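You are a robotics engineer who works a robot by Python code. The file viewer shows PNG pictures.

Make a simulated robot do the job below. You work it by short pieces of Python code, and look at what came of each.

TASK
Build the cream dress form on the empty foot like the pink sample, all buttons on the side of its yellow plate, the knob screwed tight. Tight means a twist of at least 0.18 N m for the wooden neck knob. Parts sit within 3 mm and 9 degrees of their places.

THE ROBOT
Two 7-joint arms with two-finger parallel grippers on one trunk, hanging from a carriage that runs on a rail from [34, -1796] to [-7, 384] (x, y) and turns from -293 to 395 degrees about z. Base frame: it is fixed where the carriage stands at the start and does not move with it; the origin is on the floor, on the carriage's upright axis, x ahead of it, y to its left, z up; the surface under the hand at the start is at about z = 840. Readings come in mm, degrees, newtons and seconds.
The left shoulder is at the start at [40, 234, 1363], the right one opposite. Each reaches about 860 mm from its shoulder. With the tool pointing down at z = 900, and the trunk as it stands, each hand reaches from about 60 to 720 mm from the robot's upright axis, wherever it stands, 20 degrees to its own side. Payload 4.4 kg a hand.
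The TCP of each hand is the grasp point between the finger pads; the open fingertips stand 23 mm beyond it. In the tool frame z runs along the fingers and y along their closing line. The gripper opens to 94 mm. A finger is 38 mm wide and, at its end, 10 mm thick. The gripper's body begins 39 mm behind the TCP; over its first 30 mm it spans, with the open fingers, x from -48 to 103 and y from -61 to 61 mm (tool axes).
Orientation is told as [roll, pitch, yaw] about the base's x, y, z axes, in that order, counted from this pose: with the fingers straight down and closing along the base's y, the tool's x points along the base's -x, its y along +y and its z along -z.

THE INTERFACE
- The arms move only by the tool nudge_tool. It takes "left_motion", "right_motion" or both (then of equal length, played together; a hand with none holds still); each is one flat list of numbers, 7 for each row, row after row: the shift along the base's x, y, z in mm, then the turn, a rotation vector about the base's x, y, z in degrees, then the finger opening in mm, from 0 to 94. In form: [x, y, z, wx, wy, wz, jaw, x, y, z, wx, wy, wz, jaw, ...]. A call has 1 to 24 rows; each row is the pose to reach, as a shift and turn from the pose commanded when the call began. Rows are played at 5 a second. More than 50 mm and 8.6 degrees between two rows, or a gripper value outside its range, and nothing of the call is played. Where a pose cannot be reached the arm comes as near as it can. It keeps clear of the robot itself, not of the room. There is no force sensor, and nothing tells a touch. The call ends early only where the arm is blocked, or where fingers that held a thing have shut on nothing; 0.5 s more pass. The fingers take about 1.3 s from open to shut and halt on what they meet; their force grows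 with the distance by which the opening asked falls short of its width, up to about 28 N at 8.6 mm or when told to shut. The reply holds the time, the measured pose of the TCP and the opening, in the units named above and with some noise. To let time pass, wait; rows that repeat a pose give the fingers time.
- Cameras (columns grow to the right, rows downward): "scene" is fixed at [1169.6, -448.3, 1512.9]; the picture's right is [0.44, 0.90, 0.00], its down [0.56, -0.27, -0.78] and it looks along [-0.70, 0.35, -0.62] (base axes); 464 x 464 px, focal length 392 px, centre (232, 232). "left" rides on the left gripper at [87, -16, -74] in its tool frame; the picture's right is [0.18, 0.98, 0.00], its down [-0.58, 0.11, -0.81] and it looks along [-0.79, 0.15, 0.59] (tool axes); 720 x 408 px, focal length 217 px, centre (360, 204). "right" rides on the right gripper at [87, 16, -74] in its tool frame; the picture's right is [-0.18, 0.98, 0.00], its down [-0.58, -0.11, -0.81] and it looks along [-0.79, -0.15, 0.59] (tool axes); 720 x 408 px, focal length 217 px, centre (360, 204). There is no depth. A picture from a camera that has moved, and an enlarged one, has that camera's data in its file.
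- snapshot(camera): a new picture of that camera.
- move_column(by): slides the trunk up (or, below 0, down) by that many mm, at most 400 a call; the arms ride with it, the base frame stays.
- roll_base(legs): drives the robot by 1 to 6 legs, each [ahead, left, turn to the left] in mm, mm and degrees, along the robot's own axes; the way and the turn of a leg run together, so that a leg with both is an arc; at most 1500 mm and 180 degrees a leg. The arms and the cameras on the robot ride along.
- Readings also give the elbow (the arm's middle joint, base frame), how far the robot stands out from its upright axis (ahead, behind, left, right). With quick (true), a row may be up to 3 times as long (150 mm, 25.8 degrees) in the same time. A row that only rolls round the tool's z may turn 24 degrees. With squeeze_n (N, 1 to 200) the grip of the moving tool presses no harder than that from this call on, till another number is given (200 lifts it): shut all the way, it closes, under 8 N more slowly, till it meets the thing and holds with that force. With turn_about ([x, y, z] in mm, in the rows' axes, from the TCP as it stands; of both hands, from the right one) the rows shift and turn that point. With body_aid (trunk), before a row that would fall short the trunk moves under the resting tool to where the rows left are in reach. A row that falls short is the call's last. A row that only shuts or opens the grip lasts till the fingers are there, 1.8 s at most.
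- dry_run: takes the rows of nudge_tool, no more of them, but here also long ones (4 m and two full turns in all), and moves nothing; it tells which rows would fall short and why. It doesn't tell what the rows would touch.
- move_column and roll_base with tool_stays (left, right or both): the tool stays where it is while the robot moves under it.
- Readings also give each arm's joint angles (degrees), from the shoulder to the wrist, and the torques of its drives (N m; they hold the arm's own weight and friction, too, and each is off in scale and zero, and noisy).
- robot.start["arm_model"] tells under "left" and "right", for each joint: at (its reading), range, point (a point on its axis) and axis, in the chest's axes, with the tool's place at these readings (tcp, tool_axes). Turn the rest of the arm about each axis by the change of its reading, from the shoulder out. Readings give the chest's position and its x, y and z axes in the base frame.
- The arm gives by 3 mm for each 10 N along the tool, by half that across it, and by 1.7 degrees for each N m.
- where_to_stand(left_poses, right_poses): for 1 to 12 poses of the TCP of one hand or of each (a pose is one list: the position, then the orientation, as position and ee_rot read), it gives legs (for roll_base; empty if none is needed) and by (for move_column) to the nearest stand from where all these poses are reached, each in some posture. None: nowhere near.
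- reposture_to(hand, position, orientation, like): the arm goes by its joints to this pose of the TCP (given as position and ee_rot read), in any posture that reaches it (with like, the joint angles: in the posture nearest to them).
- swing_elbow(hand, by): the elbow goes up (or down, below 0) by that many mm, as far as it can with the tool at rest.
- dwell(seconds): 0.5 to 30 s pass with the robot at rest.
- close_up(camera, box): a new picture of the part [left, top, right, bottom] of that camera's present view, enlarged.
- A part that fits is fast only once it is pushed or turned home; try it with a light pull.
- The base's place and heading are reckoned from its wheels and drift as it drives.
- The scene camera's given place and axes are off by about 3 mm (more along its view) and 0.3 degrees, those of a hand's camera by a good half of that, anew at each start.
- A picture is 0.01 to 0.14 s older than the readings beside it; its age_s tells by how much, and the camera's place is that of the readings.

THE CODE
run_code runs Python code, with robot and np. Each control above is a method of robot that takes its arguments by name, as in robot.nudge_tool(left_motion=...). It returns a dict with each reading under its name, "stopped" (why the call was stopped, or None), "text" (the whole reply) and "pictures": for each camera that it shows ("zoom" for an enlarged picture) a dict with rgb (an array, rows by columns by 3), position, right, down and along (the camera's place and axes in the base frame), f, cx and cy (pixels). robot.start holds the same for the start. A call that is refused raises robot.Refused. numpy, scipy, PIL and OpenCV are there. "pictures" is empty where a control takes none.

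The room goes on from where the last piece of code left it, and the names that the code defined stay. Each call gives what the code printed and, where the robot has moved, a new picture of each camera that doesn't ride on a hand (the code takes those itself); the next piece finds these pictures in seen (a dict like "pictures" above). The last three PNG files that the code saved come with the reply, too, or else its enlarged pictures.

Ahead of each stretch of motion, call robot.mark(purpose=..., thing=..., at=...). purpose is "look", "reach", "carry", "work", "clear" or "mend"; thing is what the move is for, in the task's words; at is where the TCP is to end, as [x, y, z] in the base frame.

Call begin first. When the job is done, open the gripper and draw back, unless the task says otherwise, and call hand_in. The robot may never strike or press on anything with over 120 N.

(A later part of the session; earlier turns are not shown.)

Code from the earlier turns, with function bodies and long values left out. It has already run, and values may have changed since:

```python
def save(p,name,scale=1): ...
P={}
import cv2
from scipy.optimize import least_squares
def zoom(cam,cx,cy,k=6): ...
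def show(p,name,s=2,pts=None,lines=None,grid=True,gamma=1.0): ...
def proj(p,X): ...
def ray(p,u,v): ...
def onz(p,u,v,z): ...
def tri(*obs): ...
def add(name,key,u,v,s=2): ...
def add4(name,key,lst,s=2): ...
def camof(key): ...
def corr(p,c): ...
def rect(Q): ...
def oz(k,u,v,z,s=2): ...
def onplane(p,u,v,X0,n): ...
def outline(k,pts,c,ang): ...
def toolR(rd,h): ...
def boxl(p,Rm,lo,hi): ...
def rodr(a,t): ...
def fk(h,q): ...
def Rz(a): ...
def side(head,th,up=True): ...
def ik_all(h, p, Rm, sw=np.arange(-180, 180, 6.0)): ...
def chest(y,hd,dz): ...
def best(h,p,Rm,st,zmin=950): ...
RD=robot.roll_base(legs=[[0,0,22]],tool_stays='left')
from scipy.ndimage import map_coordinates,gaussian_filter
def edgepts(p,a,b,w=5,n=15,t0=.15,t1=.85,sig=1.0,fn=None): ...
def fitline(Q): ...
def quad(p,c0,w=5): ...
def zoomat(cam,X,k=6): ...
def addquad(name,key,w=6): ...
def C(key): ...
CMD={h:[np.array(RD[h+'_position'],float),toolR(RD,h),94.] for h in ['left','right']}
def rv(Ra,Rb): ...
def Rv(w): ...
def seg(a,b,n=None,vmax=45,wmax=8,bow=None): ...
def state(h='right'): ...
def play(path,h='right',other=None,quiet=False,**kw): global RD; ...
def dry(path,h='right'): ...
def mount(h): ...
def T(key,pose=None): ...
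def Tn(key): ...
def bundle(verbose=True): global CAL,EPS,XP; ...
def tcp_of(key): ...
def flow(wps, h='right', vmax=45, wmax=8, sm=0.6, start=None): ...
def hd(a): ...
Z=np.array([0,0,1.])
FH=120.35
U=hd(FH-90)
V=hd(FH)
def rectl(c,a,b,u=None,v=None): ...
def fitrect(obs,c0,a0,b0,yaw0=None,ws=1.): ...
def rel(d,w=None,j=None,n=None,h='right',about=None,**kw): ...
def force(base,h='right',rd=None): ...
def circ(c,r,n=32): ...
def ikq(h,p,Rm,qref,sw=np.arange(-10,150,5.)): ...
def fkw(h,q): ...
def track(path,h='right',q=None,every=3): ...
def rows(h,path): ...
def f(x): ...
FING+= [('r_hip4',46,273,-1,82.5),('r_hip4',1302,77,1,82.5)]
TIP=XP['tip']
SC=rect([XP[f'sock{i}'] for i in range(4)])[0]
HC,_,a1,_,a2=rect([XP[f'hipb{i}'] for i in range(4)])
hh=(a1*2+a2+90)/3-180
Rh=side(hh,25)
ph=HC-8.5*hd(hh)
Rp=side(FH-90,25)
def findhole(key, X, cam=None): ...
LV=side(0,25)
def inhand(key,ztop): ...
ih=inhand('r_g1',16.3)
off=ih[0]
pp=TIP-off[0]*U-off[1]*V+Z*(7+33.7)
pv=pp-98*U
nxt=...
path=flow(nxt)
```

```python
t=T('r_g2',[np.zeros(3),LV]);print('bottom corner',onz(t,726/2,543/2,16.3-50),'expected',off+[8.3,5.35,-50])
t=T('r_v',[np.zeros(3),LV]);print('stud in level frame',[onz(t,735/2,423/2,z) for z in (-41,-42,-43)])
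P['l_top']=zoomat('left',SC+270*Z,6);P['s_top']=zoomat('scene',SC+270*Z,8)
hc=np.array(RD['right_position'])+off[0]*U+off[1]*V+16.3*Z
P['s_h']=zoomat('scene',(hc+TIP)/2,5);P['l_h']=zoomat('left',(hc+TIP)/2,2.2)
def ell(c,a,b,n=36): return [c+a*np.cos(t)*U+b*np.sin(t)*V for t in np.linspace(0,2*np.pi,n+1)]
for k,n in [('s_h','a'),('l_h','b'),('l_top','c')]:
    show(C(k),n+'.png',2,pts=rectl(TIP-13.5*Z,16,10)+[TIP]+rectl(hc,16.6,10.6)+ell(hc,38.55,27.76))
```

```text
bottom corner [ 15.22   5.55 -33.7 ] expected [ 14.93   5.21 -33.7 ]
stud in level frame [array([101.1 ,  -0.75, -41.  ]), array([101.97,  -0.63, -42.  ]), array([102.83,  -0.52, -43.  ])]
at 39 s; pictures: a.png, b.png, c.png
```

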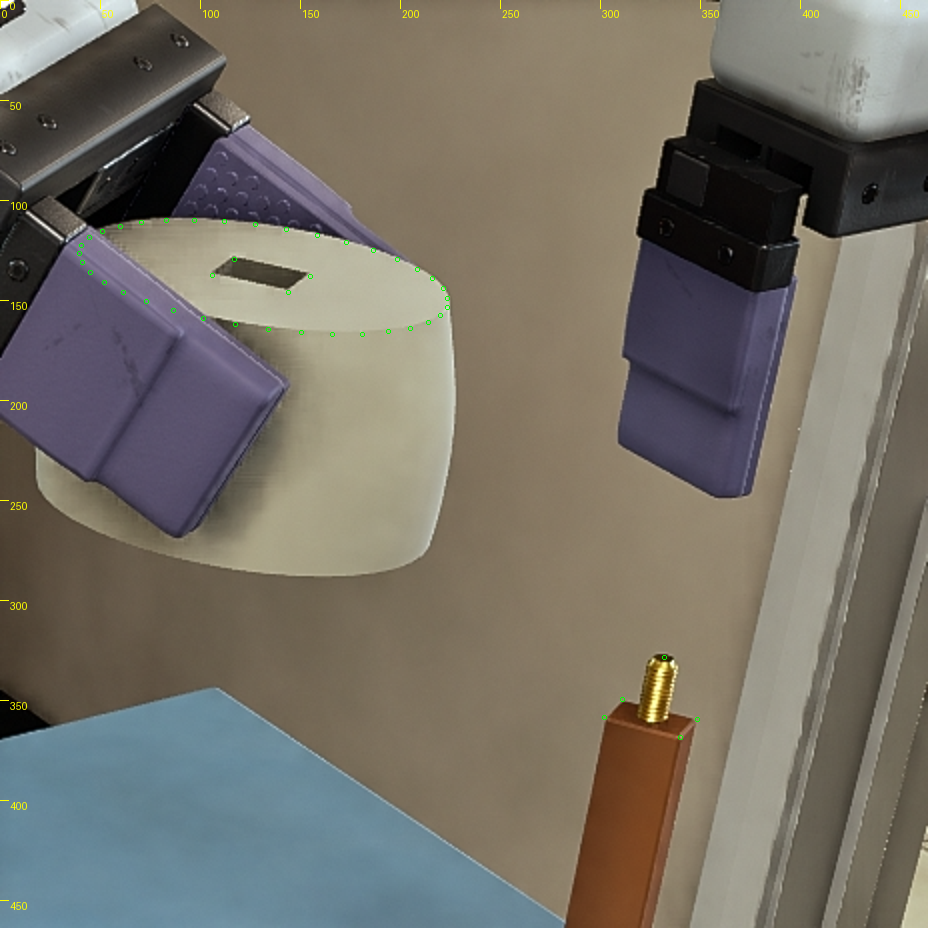

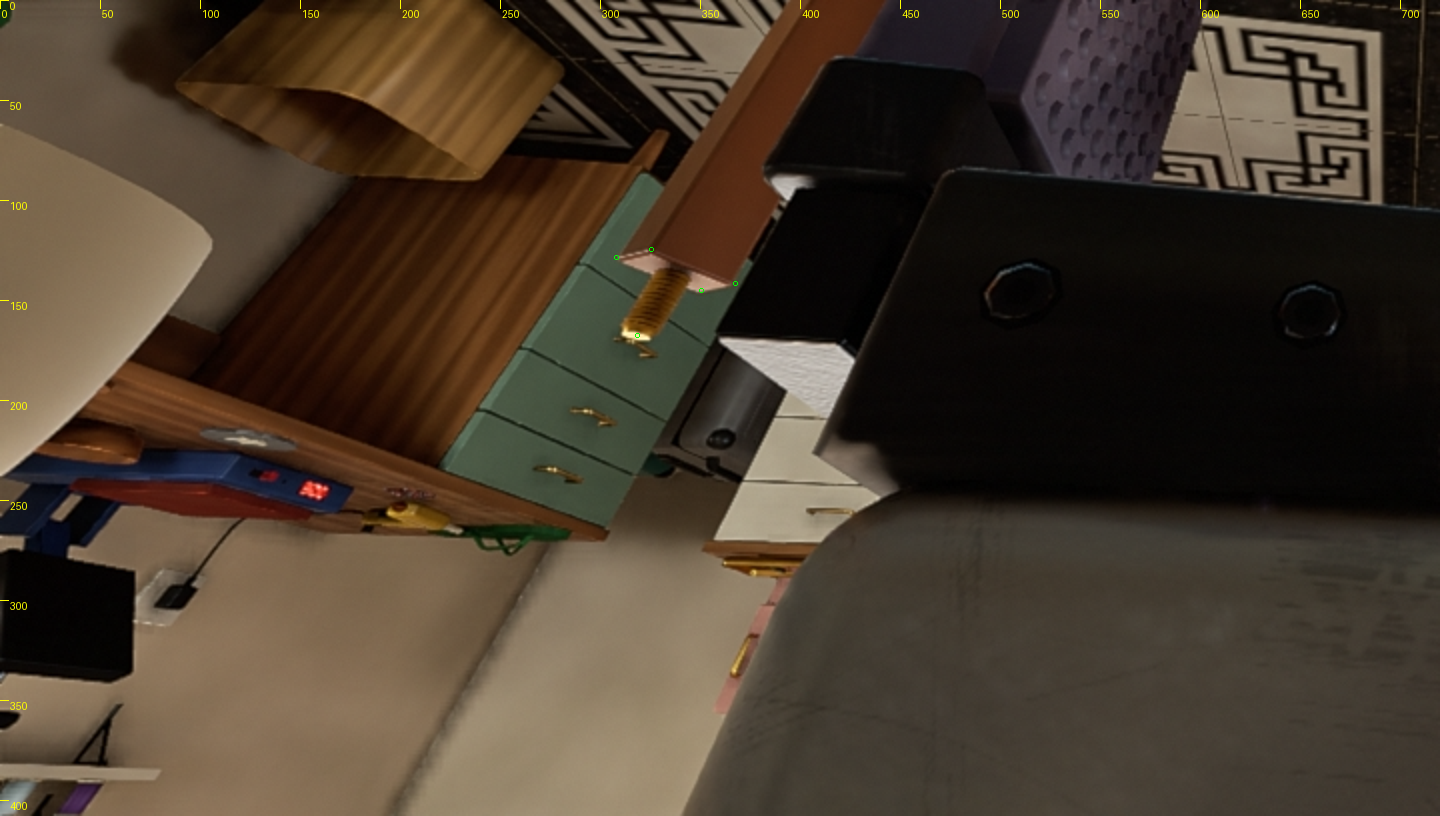

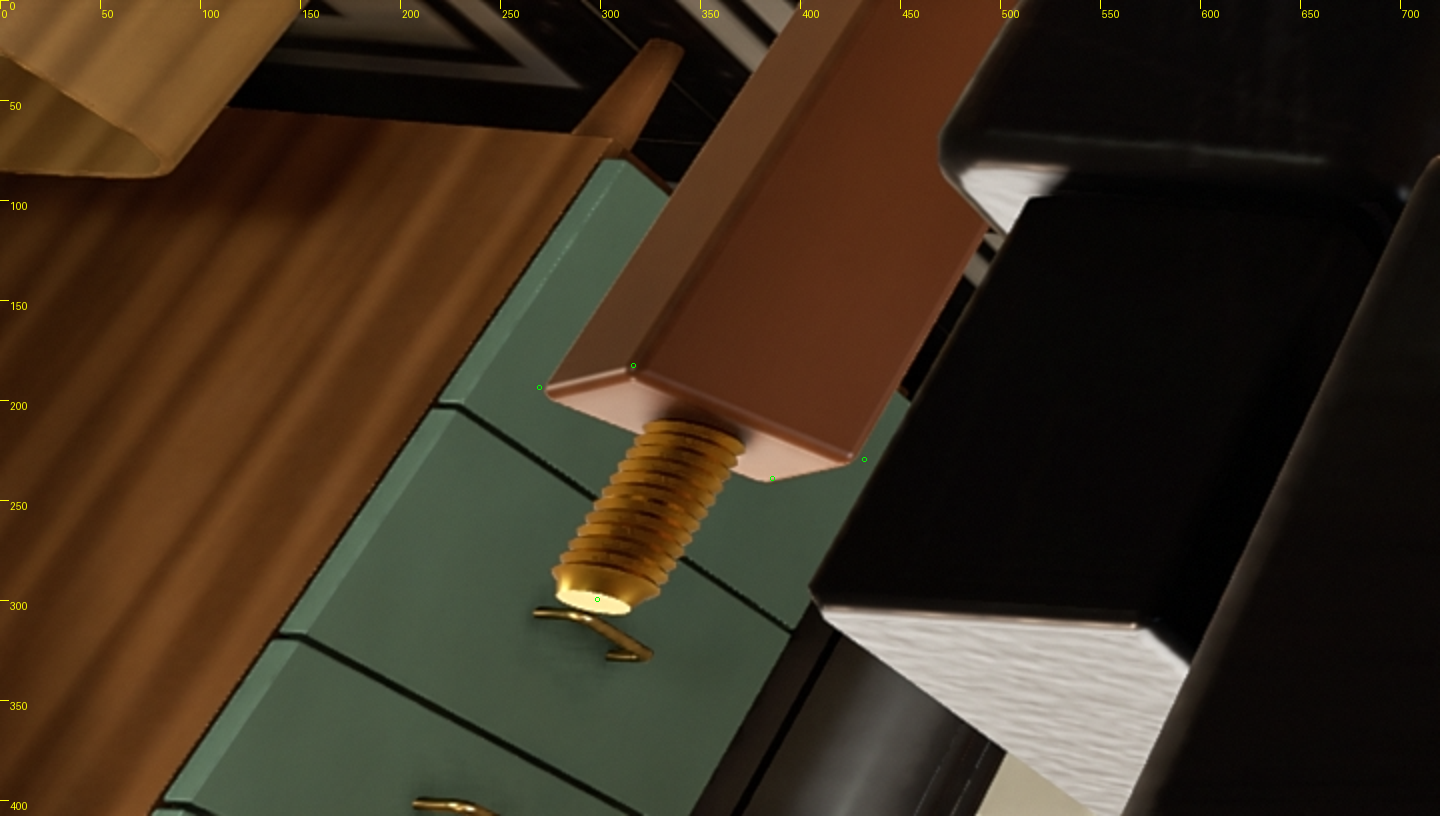

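```python
a=CMD['right'];p1=a[0]+95.7*U-.7*V
play(flow([[p1-15*U,Rp,0,35],[p1-1*Z,Rp,0,10],[p1-5*Z,Rp,0,4],[p1-20*Z,Rp,0,6]],sm=.4))
B0=RD
def views(ztop,a,b,H,ab=None,dv=0):
    hc=np.array(RD['right_position'])+off[0]*U+off[1]*V+ztop*Z;print('hole-tip by readings',(hc-TIP)@U,(hc-TIP)@V,'bottom above shoulder',hc[2]-H-(TIP[2]-13.5))
    ic=np.array([TIP[0],TIP[1],hc[2]])
    P['s_h']=zoomat('scene',ic-35*Z,6);P['l_h']=zoomat('left',ic-45*Z,2.5);P['r_h']=zoomat('right',hc,6)
    for k,n in [('s_h','a'),('l_h','b')]:
        show(C(k),n+'.png',2,pts=rectl(ic,16.6,10.6)+ell(ic+dv*V,a,b)+(ell(ic-H*Z,*ab) if ab else []),lines=[[q-(H+12)*Z,q-(H+40)*Z] for q in rectl(ic,16,10)[:4]])
    show(C('r_h'),'c.png',2,gamma=.6)
views(16.3,38.55,27.76,50,(39,28))
```

```text
right t 40.9 stop None pos [617.4, 87.1, 1185.6] err [ 1.8  -0.88 -0.99] [ 0.18  0.11 -0.4 ] jaw 57.9
   q [100.0, 37.6, -121.4, 113.6, 11.8, -59.0, -72.9] tau [21.43, -0.08, 8.52, 0.39, -0.84, -0.23, -0.04] elbow [491.0, -278.7, 1400.8] chest z 1361.4
hole-tip by readings -1.187166745938552 -2.368072713893955 bottom above shoulder -0.4934469289505614
at 41 s; pictures: scene, a.png, b.png, c.png
```

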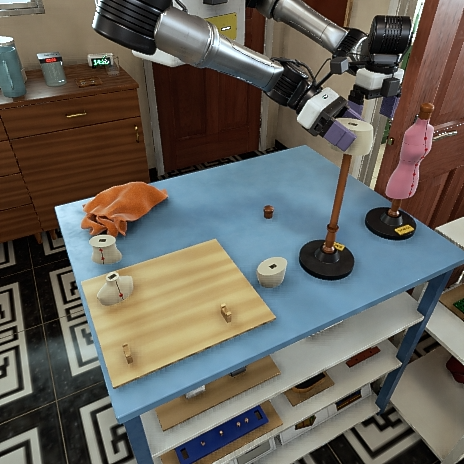

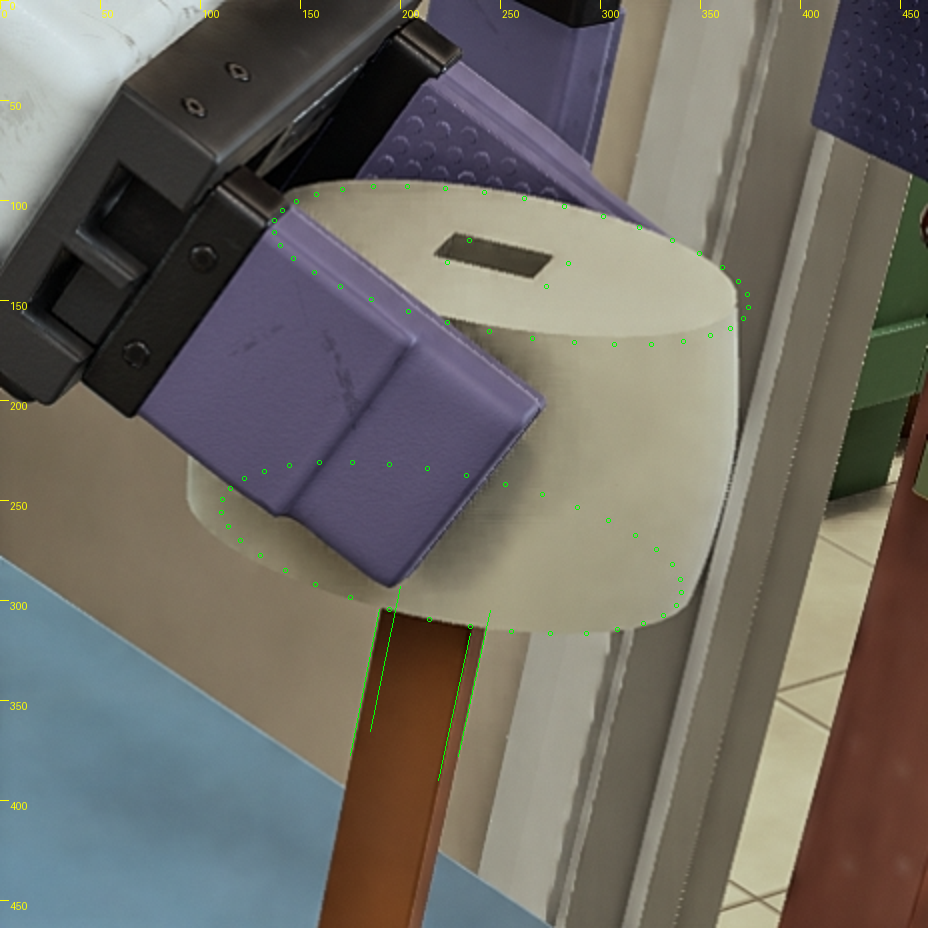

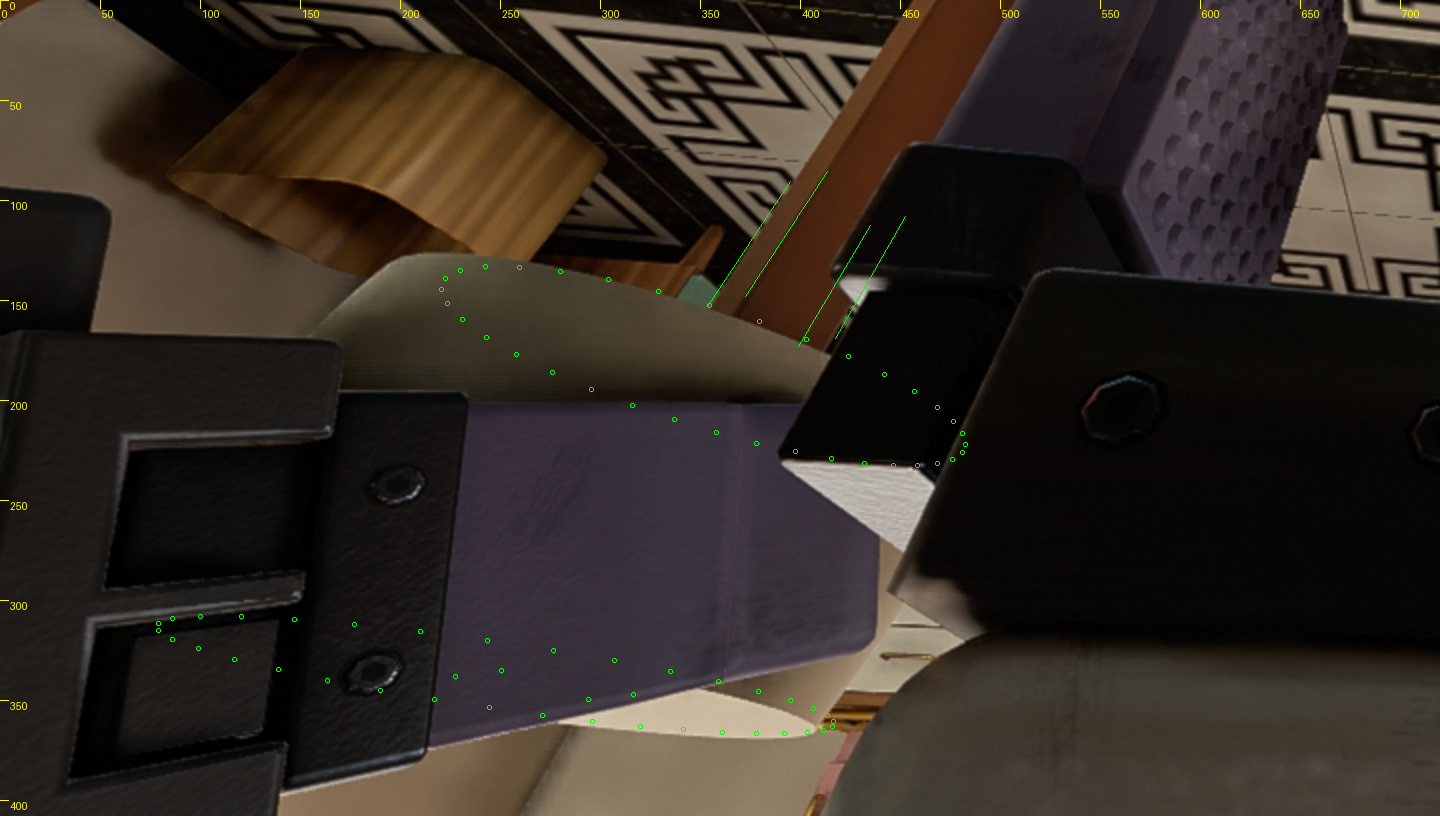

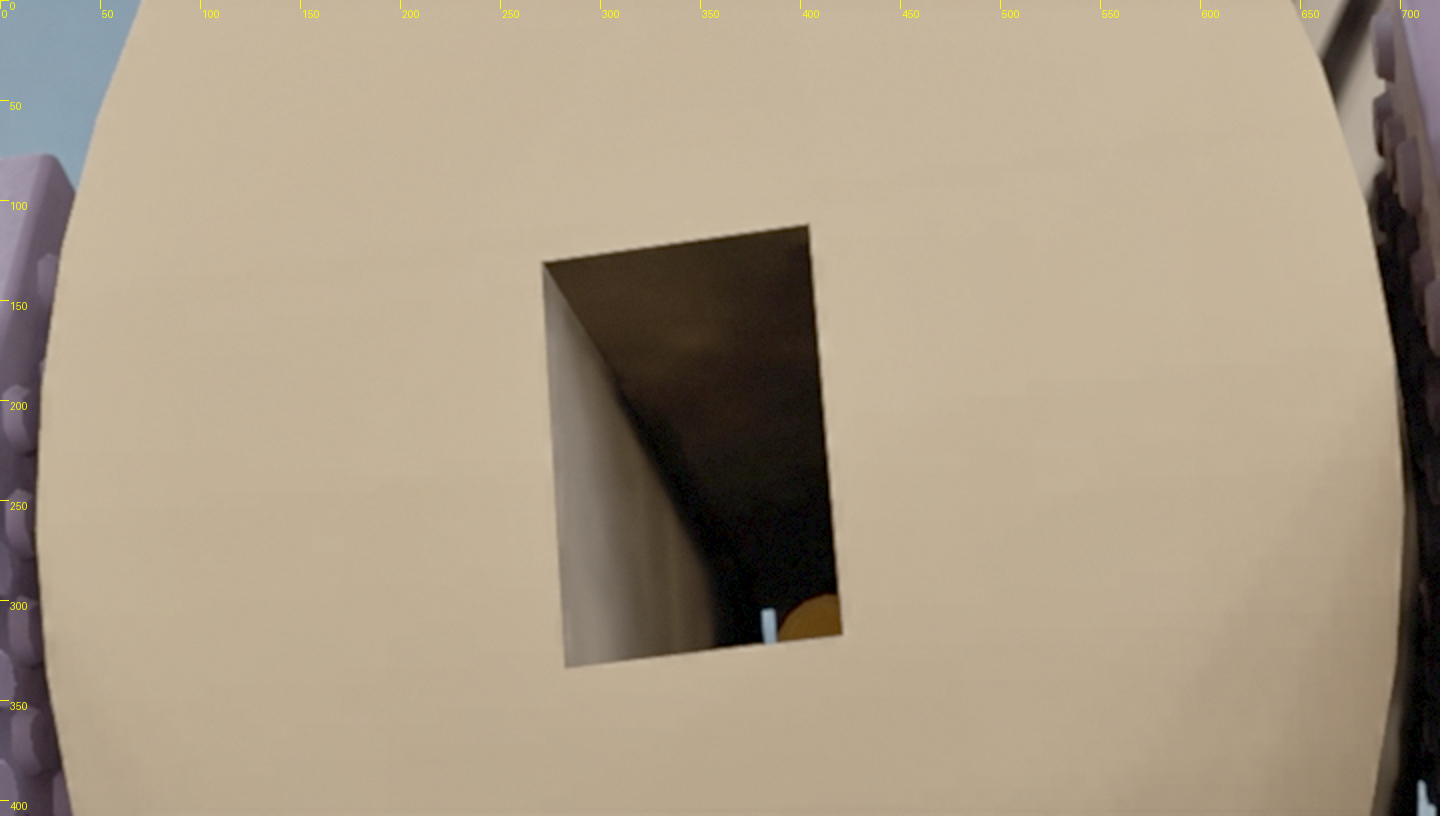

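```python
t=T('r_h',[np.zeros(3),LV])
print(inhand('r_h',16.3))
print('hole bottom corner',onz(t,761/2,609/2,-33.7),'pole left edge',onz(t,776/2,625/2,-34.5))
Q=np.array([onz(t,u/2,v/2,-22.5) for u,v in [(778,638),(785,617),(800,602),(820,594),(836,595)]])
s=least_squares(lambda x:np.linalg.norm(Q[:,:2]-x,axis=1)-3,[7,0]);print('stud',s.x,s.fun)
c=quad(P['s_h'],np.array([(455,232),(553,256),(533,279),(433,255)])/2,3)
for z in [1201.5,1202.5,1203.5]:
    r_=rect([onz(C('s_h'),*q,z) for q in c]);print(z,(r_[0]-TIP)@U,(r_[0]-TIP)@V,r_[1:])
print(tcp_of('r_h')[0])
```

```text
(array([ 6.6 , -0.15, 16.3 ]), np.float64(16.84), np.float64(-0.1), np.float64(10.89), np.float64(-90.12))
hole bottom corner [ 15.22   5.51 -33.7 ] pole left edge [ 14.38   4.82 -34.5 ]
stud [9.13 0.12] [-0.09  0.04  0.07  0.03 -0.1 ]
1201.5 -3.248522954917021 2.5320940726543077 (np.float64(16.9), np.float64(30.51), np.float64(11.02), np.float64(-59.45))
1202.5 -2.603260959497613 0.13864679737813387 (np.float64(16.85), np.float64(30.51), np.float64(10.99), np.float64(-59.45))
1203.5 -1.9579989640783177 -2.2548004778980064 (np.float64(16.79), np.float64(30.51), np.float64(10.95), np.float64(-59.45))
[ 615.36   87.77 1186.26]
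at 41 s; pictures: none, as the robot has not moved
```

```python
rel(2.3*U+.6*Z,n=1)
views(16.3,38.55,27.76,50,(41,29.5))
```

```text
right t 41.4 stop None pos [619.2, 88.9, 1186.1] err [ 1.62 -0.24 -1.09] [ 0.18  0.11 -0.4 ] jaw 57.9
   q [99.9, 37.4, -121.4, 113.0, 11.9, -58.6, -73.0] tau [20.49, -0.7, 9.11, 0.07, -0.78, -0.23, -0.06] elbow [491.0, -278.4, 1399.7] chest z 1361.4
hole-tip by readings 1.2756577388106942 -1.7242594200580028 bottom above shoulder 0.006553071049438586
at 41 s; pictures: scene, a.png, b.png, c.png
```

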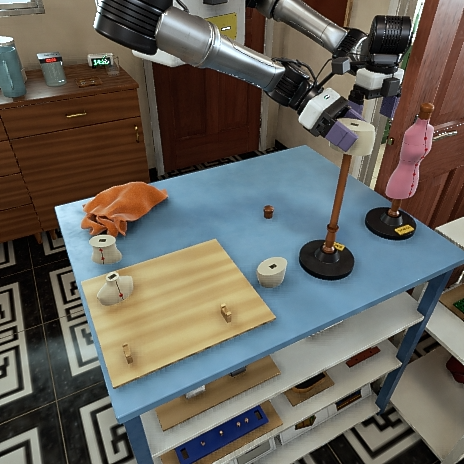

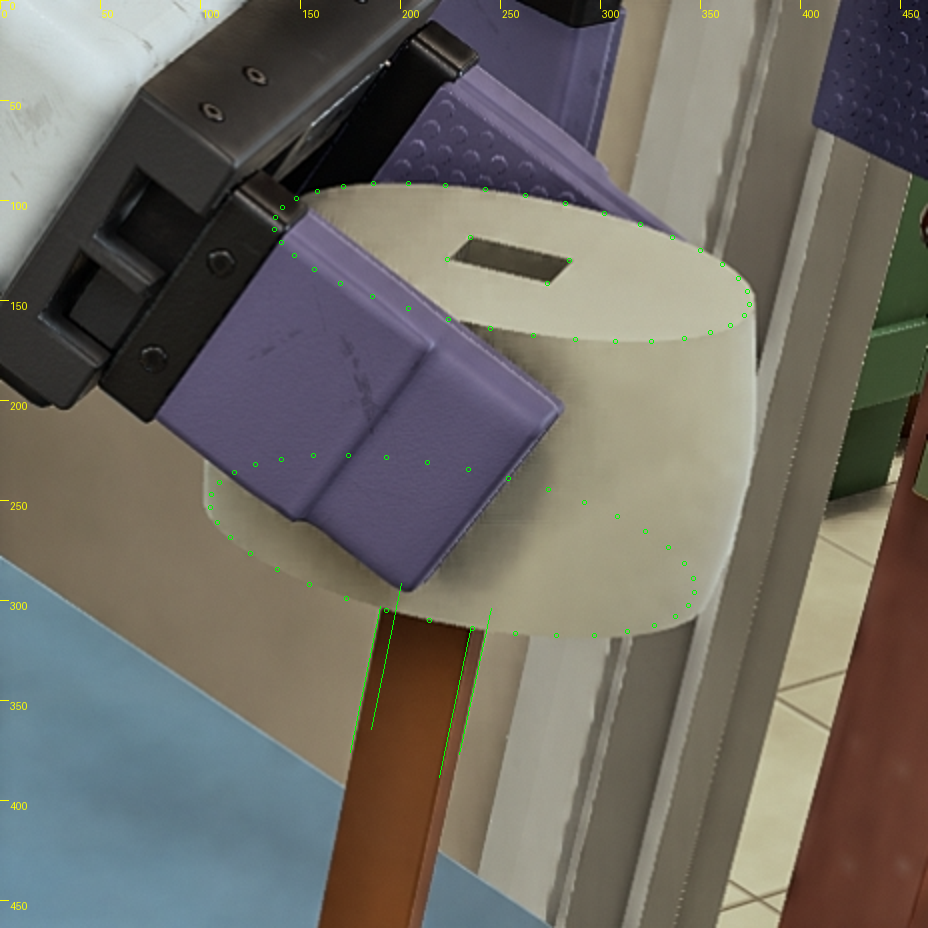

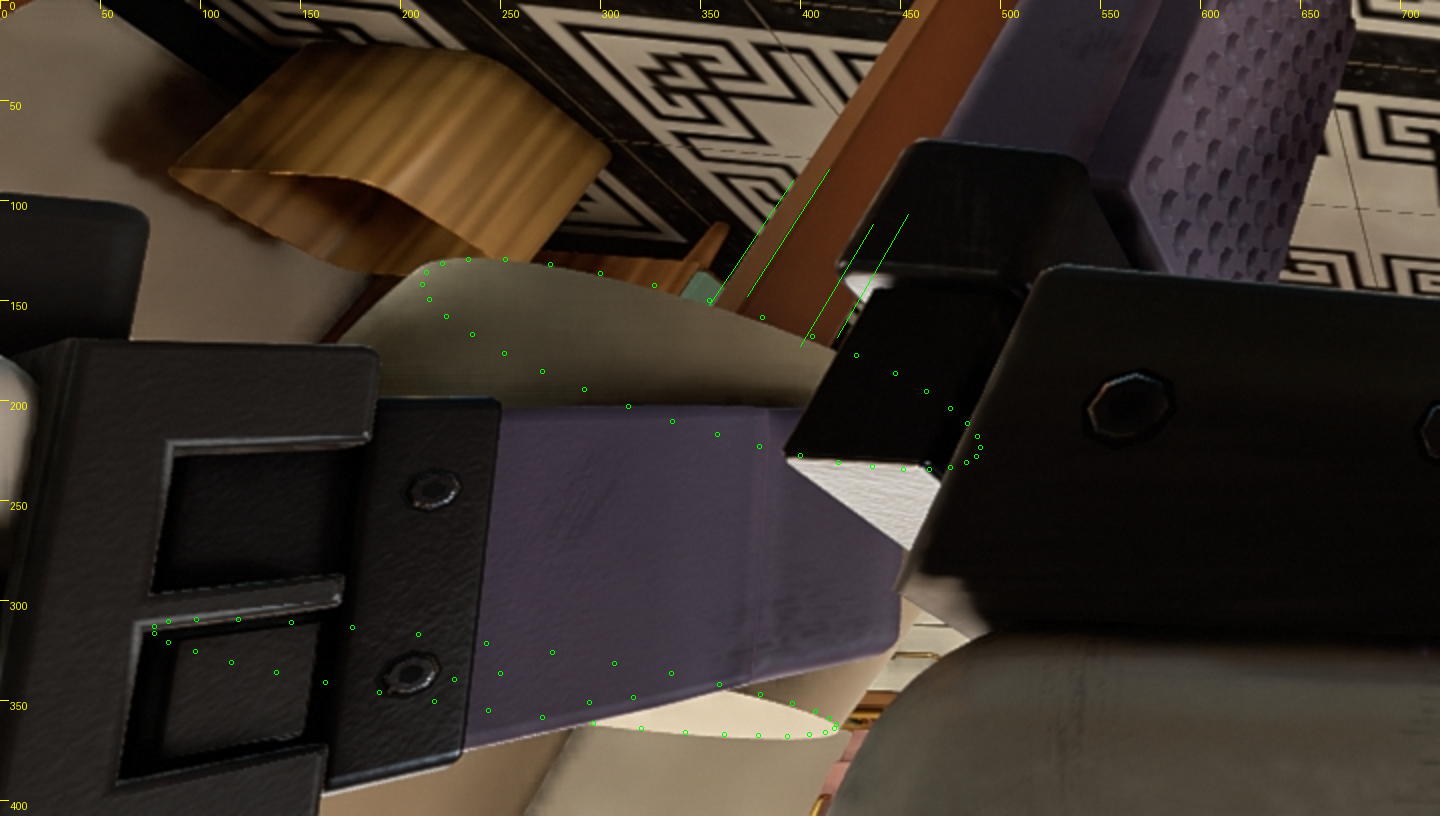

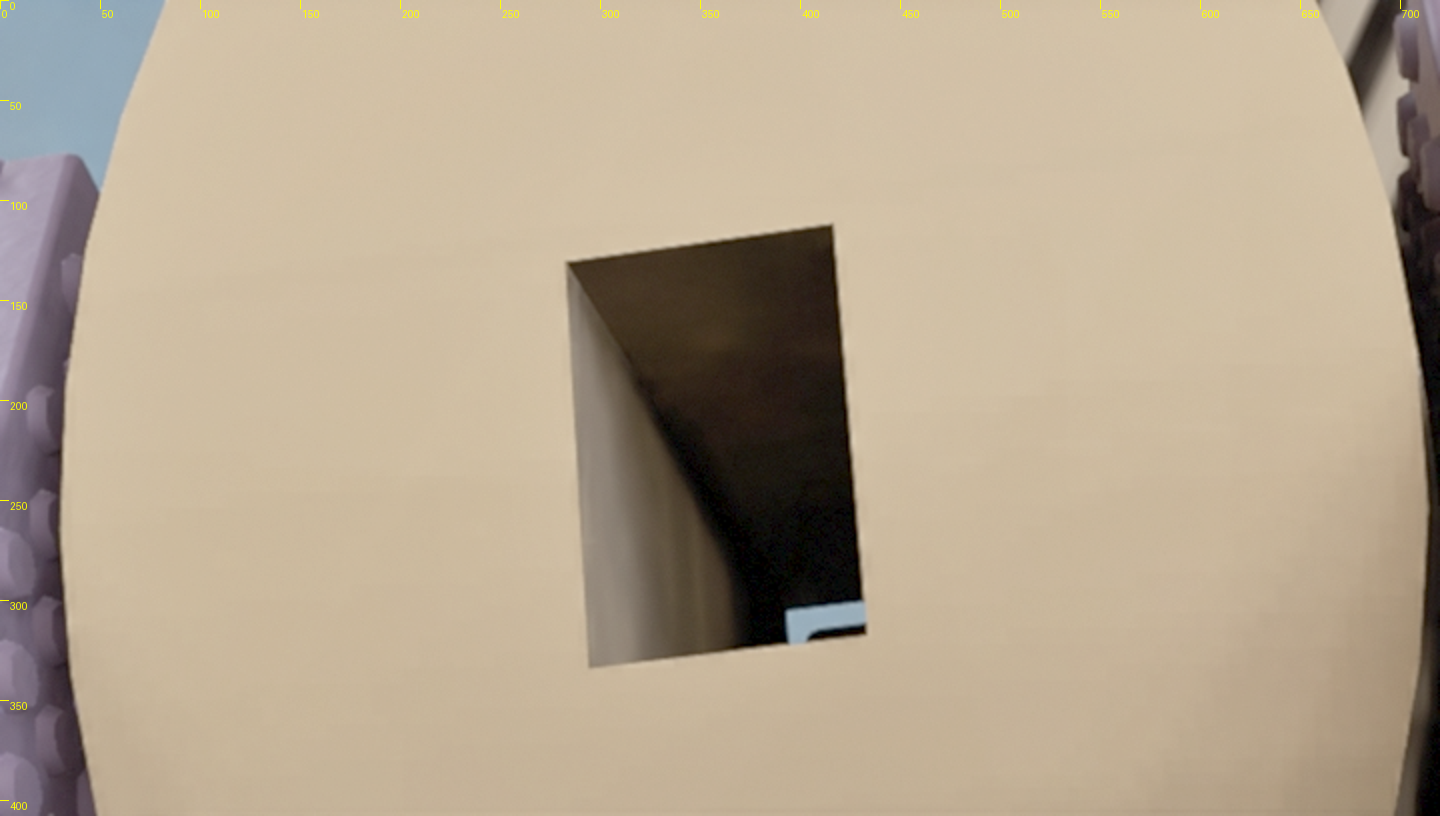

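```python
B0=RD;a=CMD['right'];p1=a[0]-.6*U-.5*V
play([[p1-.3*Z,Rp,0],[p1-3*Z,Rp,0],[p1-6*Z,Rp,0],[p1-9*Z,Rp,0]]);print('F',force(B0))
views(16.3,38.55,27.76,50,(41,29.5));print(inhand('r_h',16.3))
```

```text
right t 42.5 stop None pos [617.4, 87.3, 1176.5] err [ 0.08 -1.1  -1.69] [ 0.18  0.11 -0.3 ] jaw 57.9
   q [98.7, 37.5, -121.5, 112.9, 10.5, -58.8, -72.4] tau [21.0, -0.12, 8.89, 0.6, -0.93, -0.35, 0.02] elbow [491.6, -277.2, 1395.3] chest z 1361.4
F [-1.74 -1.82  1.62]
hole-tip by readings -1.0861105686655947 -2.195481726194777 bottom above shoulder -9.59344692895047
(array([ 6.6 , -0.15, 16.3 ]), np.float64(16.85), np.float64(-0.11), np.float64(10.89), np.float64(-90.05))
at 43 s; pictures: scene, a.png, b.png, c.png
```

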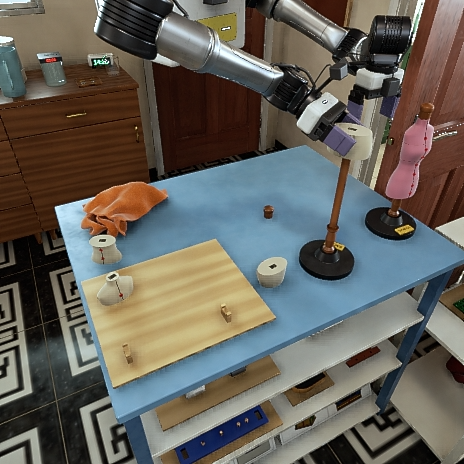

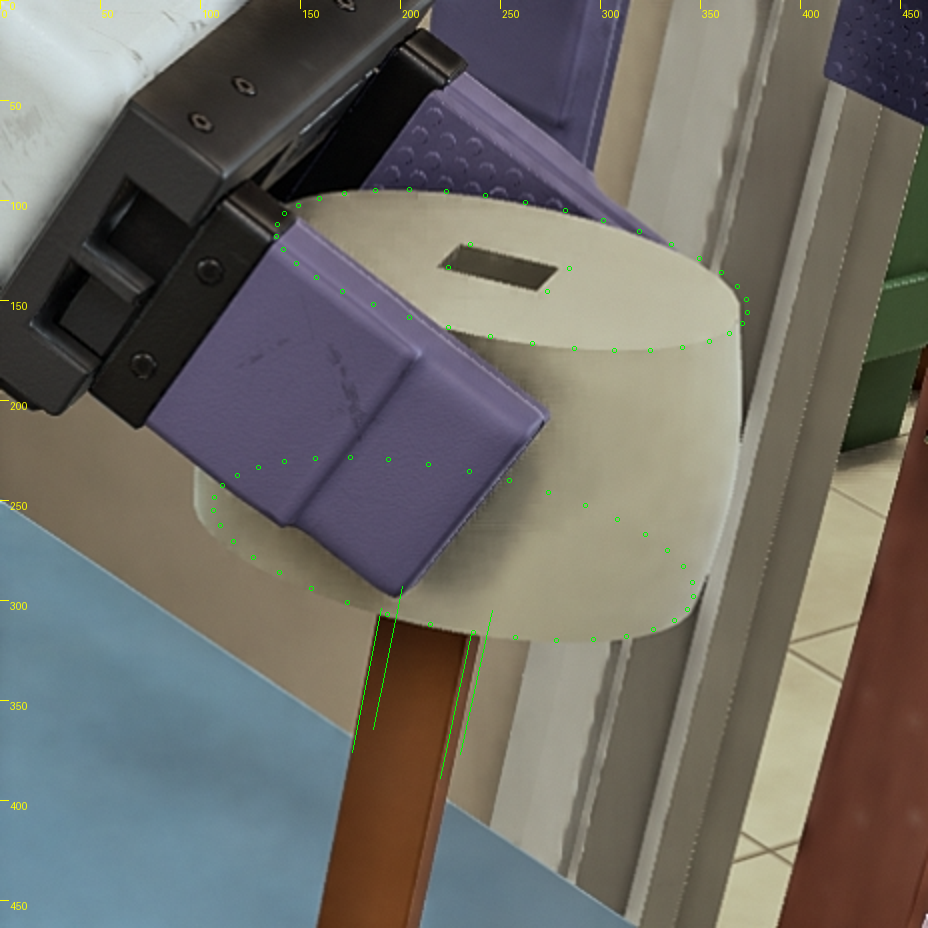

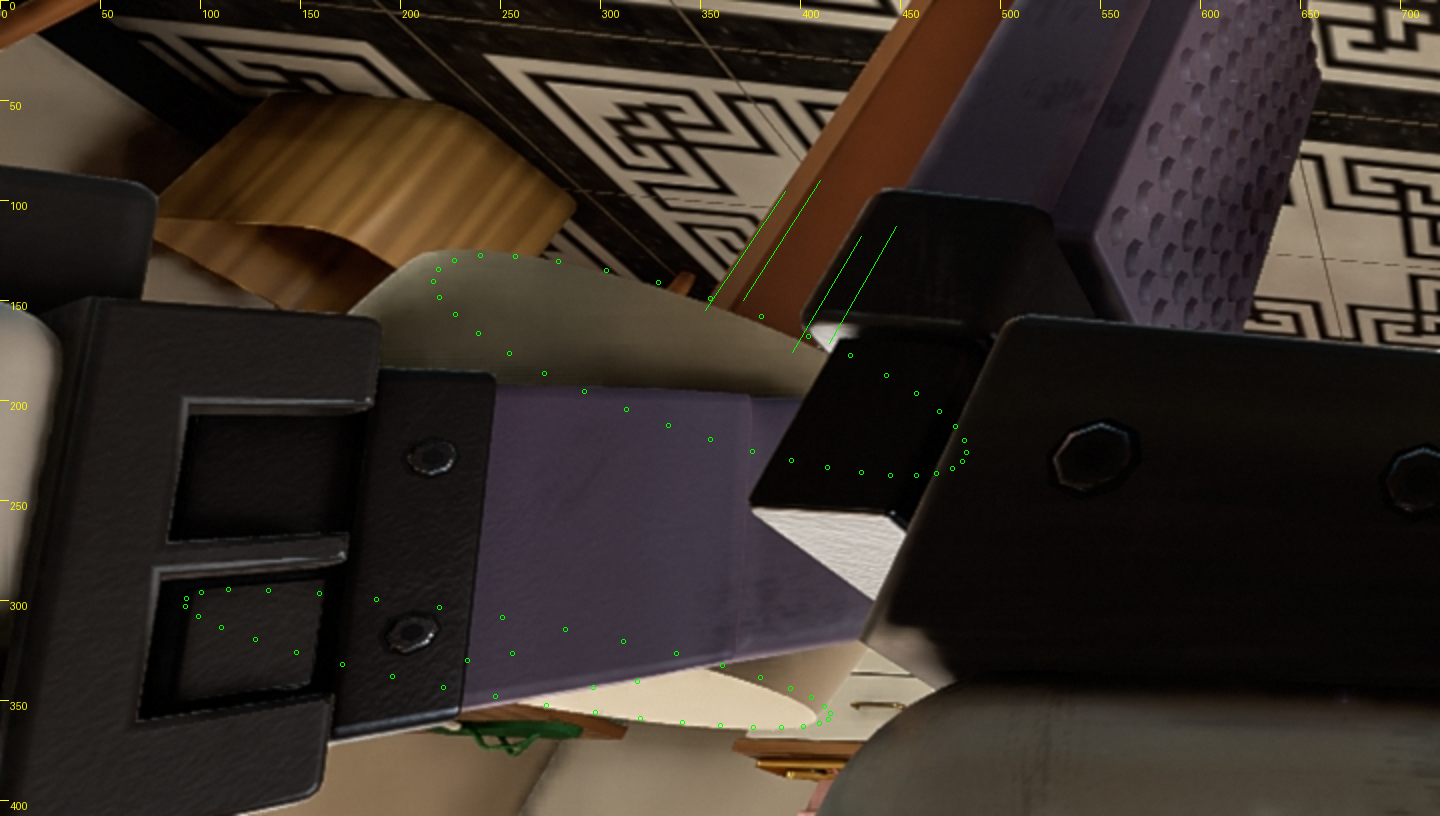

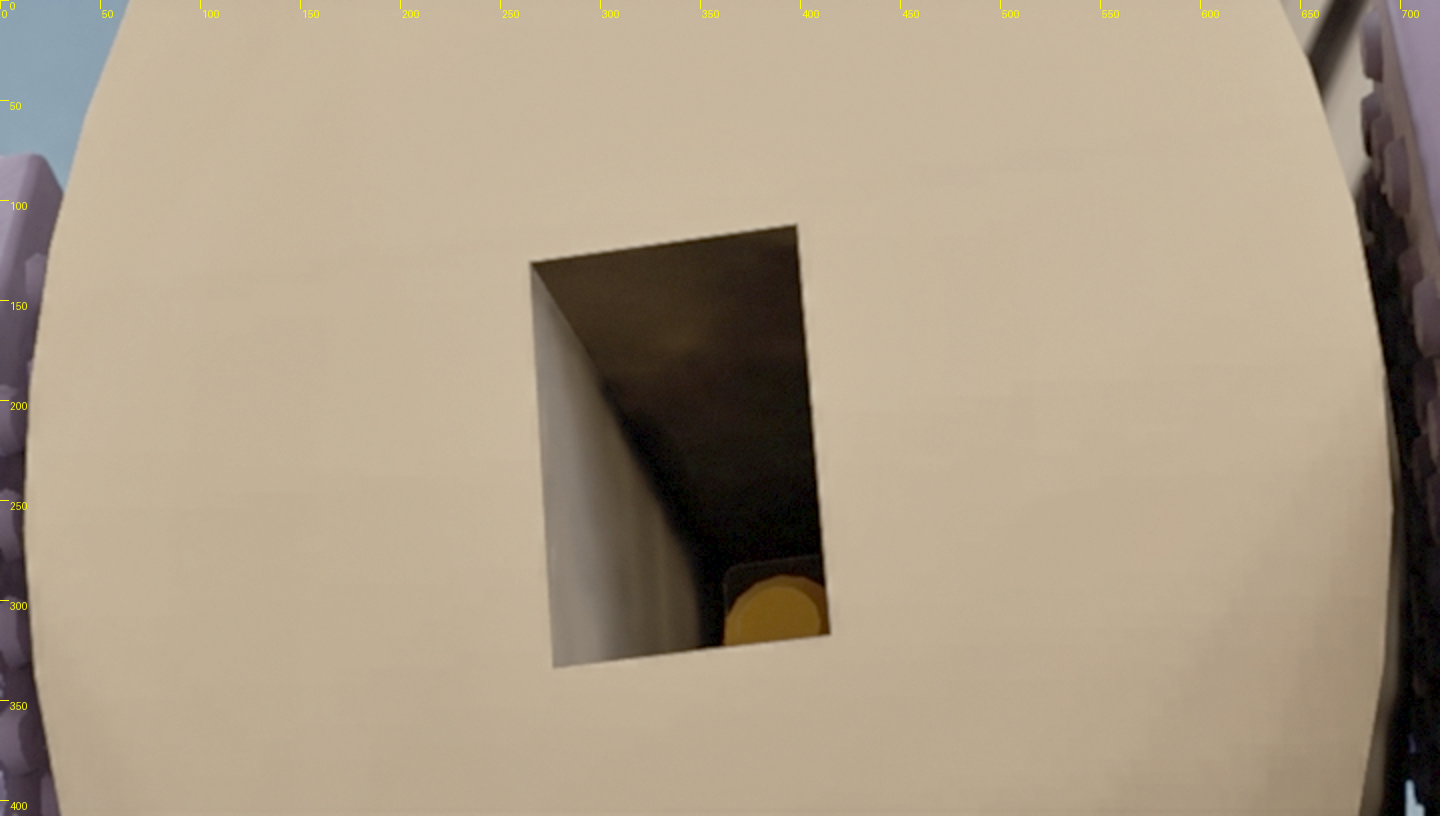

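```python
a=CMD['right'];p1=a[0]+1.2*U+.2*V
play(flow([[p1-15*Z,Rp,0,12],[p1+[.4,-.1,-95],Rp,0,20]]))
P['r_h']=zoom('right',355,160,3);show(C('r_h'),'c.png',2,gamma=.7)
e=np.array(RD['right_position'])-CMD['right'][0]
if e[2]<2:
    play(flow([[p1+[.8,-.2,-175],Rp,0,22],[p1+[.8,-.2,-187],Rp,0,10]]))
P['s_h']=zoomat('scene',SC+100*Z,3.5);show(C('s_h'),'a.png',2,pts=circ(SC,14)+[XP[f'plate{i}'] for i in range(3)],gamma=.7)
P['r_h2']=zoom('right',355,160,2);show(C('r_h2'),'b.png',2,gamma=.7)
```

```text
right t 44.1 stop None pos [619.4, 88.9, 1084.0] err [ 0.75 -0.18  0.81] [ 0.23  0.02 -0.4 ] jaw 57.9
   q [86.7, 34.4, -122.3, 104.7, -1.6, -58.0, -66.2] tau [22.06, -0.11, 8.4, 1.51, -0.72, -0.39, -0.04] elbow [495.1, -256.6, 1327.9] chest z 1365.9
right t 45.5 stop None pos [619.5, 88.1, 990.9] err [ 0.45 -0.88 -0.29] [ 0.22  0.13 -0.41] jaw 57.9
   q [76.5, 30.7, -123.2, 94.3, -11.4, -56.0, -59.4] tau [22.08, 0.83, 7.59, 1.8, -0.68, -0.6, -0.08] elbow [485.3, -237.0, 1270.6] chest z 1362.2
at 46 s; pictures: scene, c.png, a.png, b.png
```

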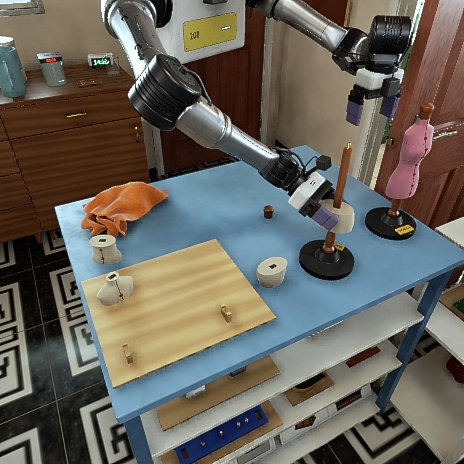

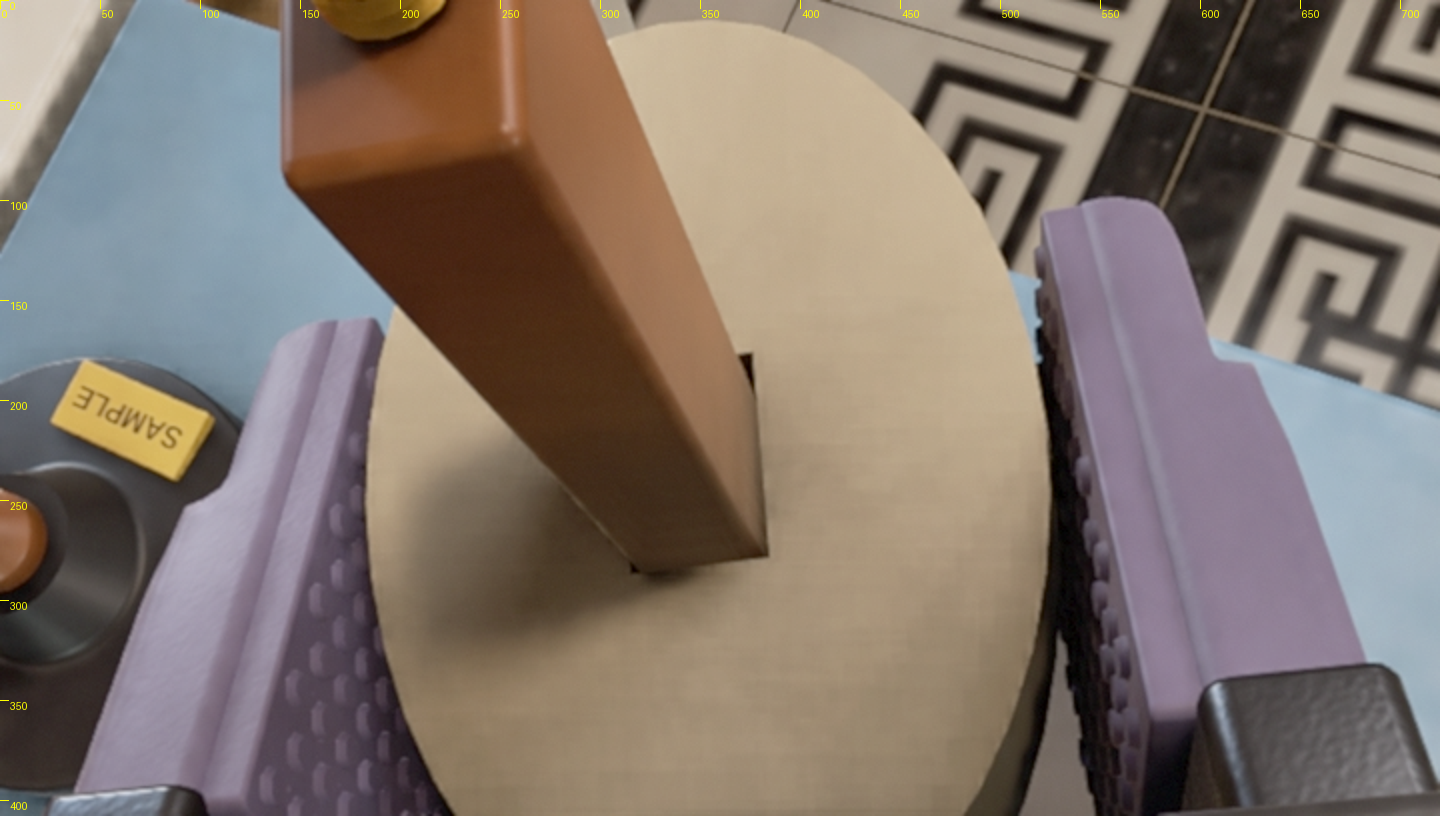

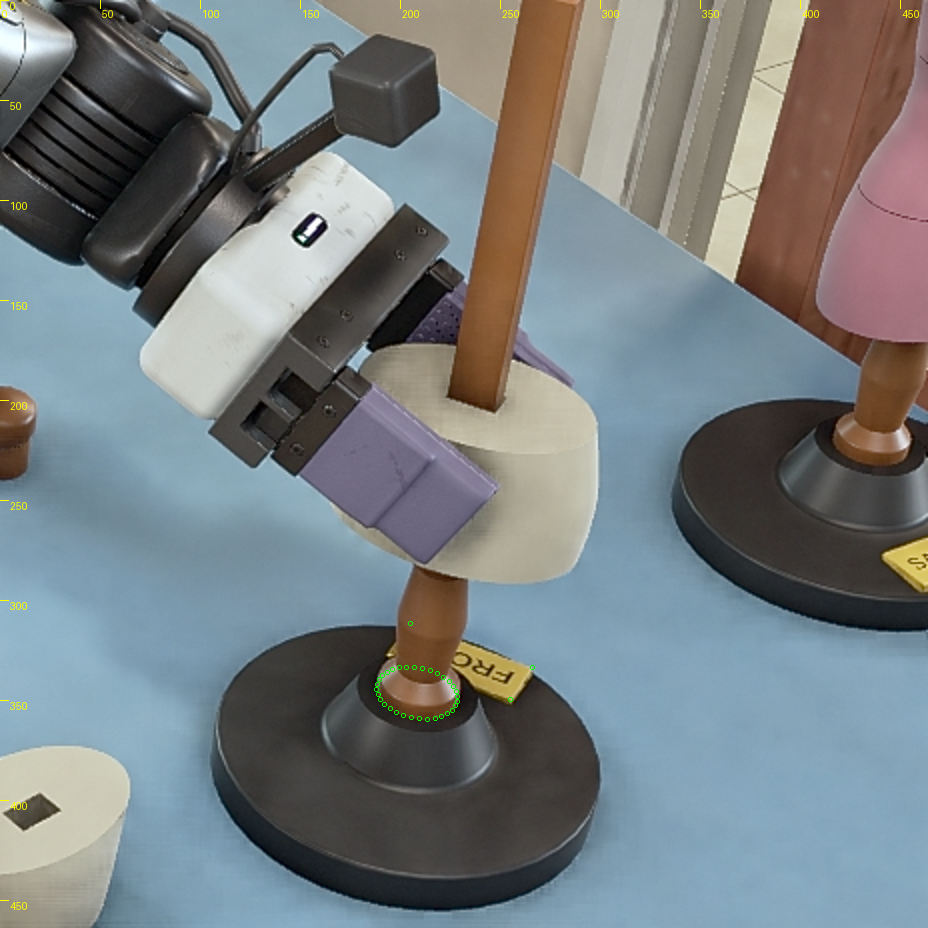

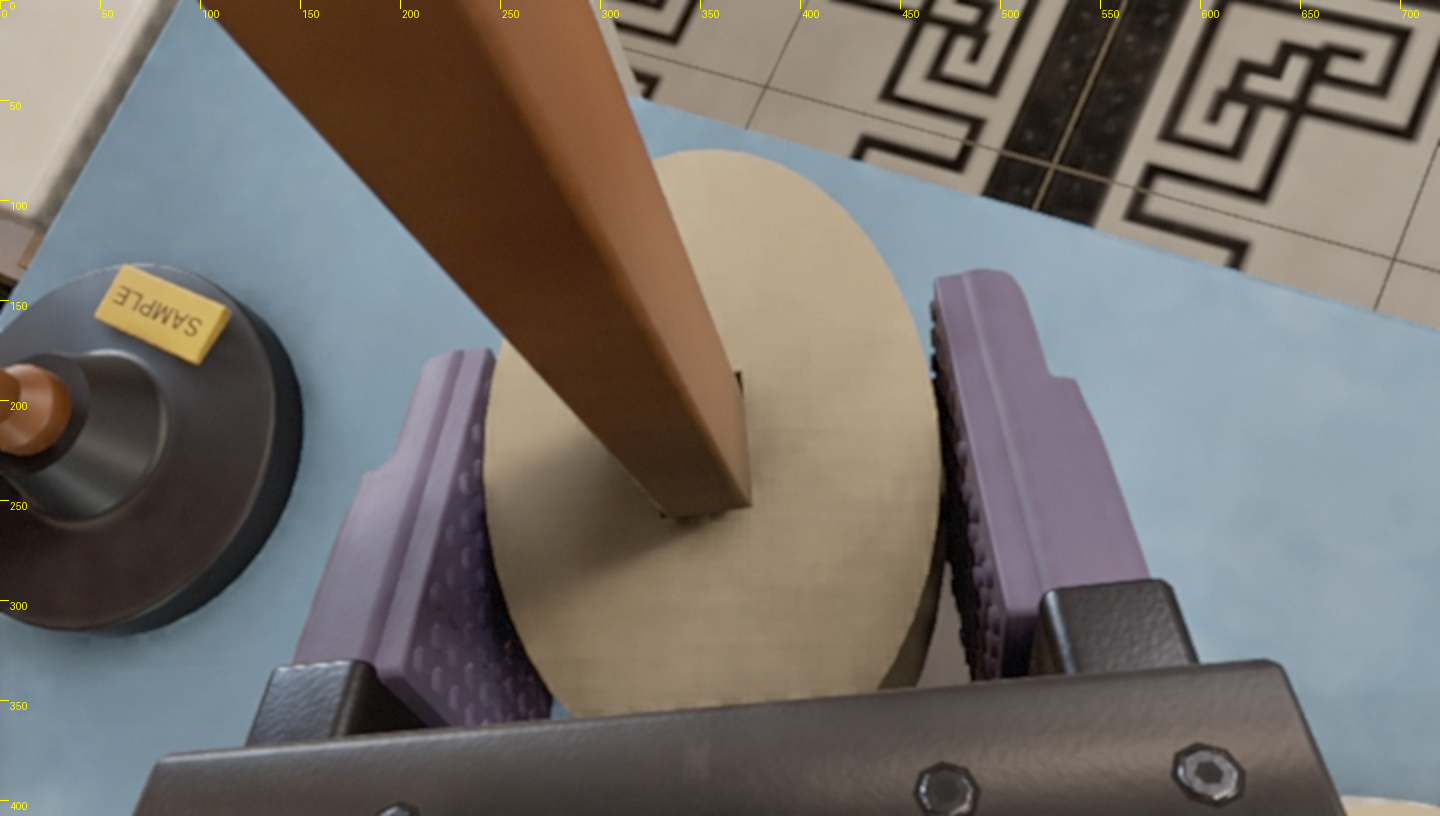

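```python
B0=RD
rel(-8.5*Z-.5*U,n=3);F=force(B0);print('F',F)
if F[2]<-3:
    a=CMD['right']
    robot.mark(purpose='clear',thing='cream hip piece',at=[float(x) for x in a[0]-80*U+10*Z])
    o=[a[0]+2*Z+.5*U,Rp,78]
    play([o]+flow([[a[0]-80*U+10*Z,Rp,80,28]],start=o))
P['s_h']=zoomat('scene',SC+150*Z,2.7);show(C('s_h'),'a.png',2,pts=circ(SC,14)+[TIP]+ell(SC+121*Z,38.55,27.76),gamma=.7)
P['l_h']=zoomat('left',SC+130*Z,2);show(C('l_h'),'b.png',2,pts=[TIP]+ell(SC+121*Z,38.55,27.76),gamma=.7)
P['s5']=zoom('scene',180,260,2);show(C('s5'),'c.png',2,pts=[XP[f'{n}{i}'] for n in ['waist','neck','bust'] for i in range(4)])
```

```text
right t 46.4 stop None pos [617.7, 88.9, 983.6] err [-0.92  0.17  0.91] [ 0.23  0.02 -0.3 ] jaw 57.9
   q [75.5, 30.1, -123.0, 93.0, -12.2, -55.7, -59.0] tau [19.14, 1.19, 6.33, 1.59, -0.3, -0.15, -0.08] elbow [486.3, -235.5, 1261.8] chest z 1362.3
F [ 0.95  1.27 -5.15]
right t 47.7 stop None pos [551.6, 48.0, 992.6] err [ 2.02 -0.31 -0.09] [ 0.11  0.06 -0.28] jaw 80.6
   q [72.9, 37.4, -122.4, 108.7, -16.4, -66.0, -62.4] tau [18.45, 1.24, 6.88, 2.74, -0.75, -0.34, 0.01] elbow [475.4, -282.8, 1255.6] chest z 1363.1
at 48 s; pictures: scene, a.png, b.png, c.png
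```

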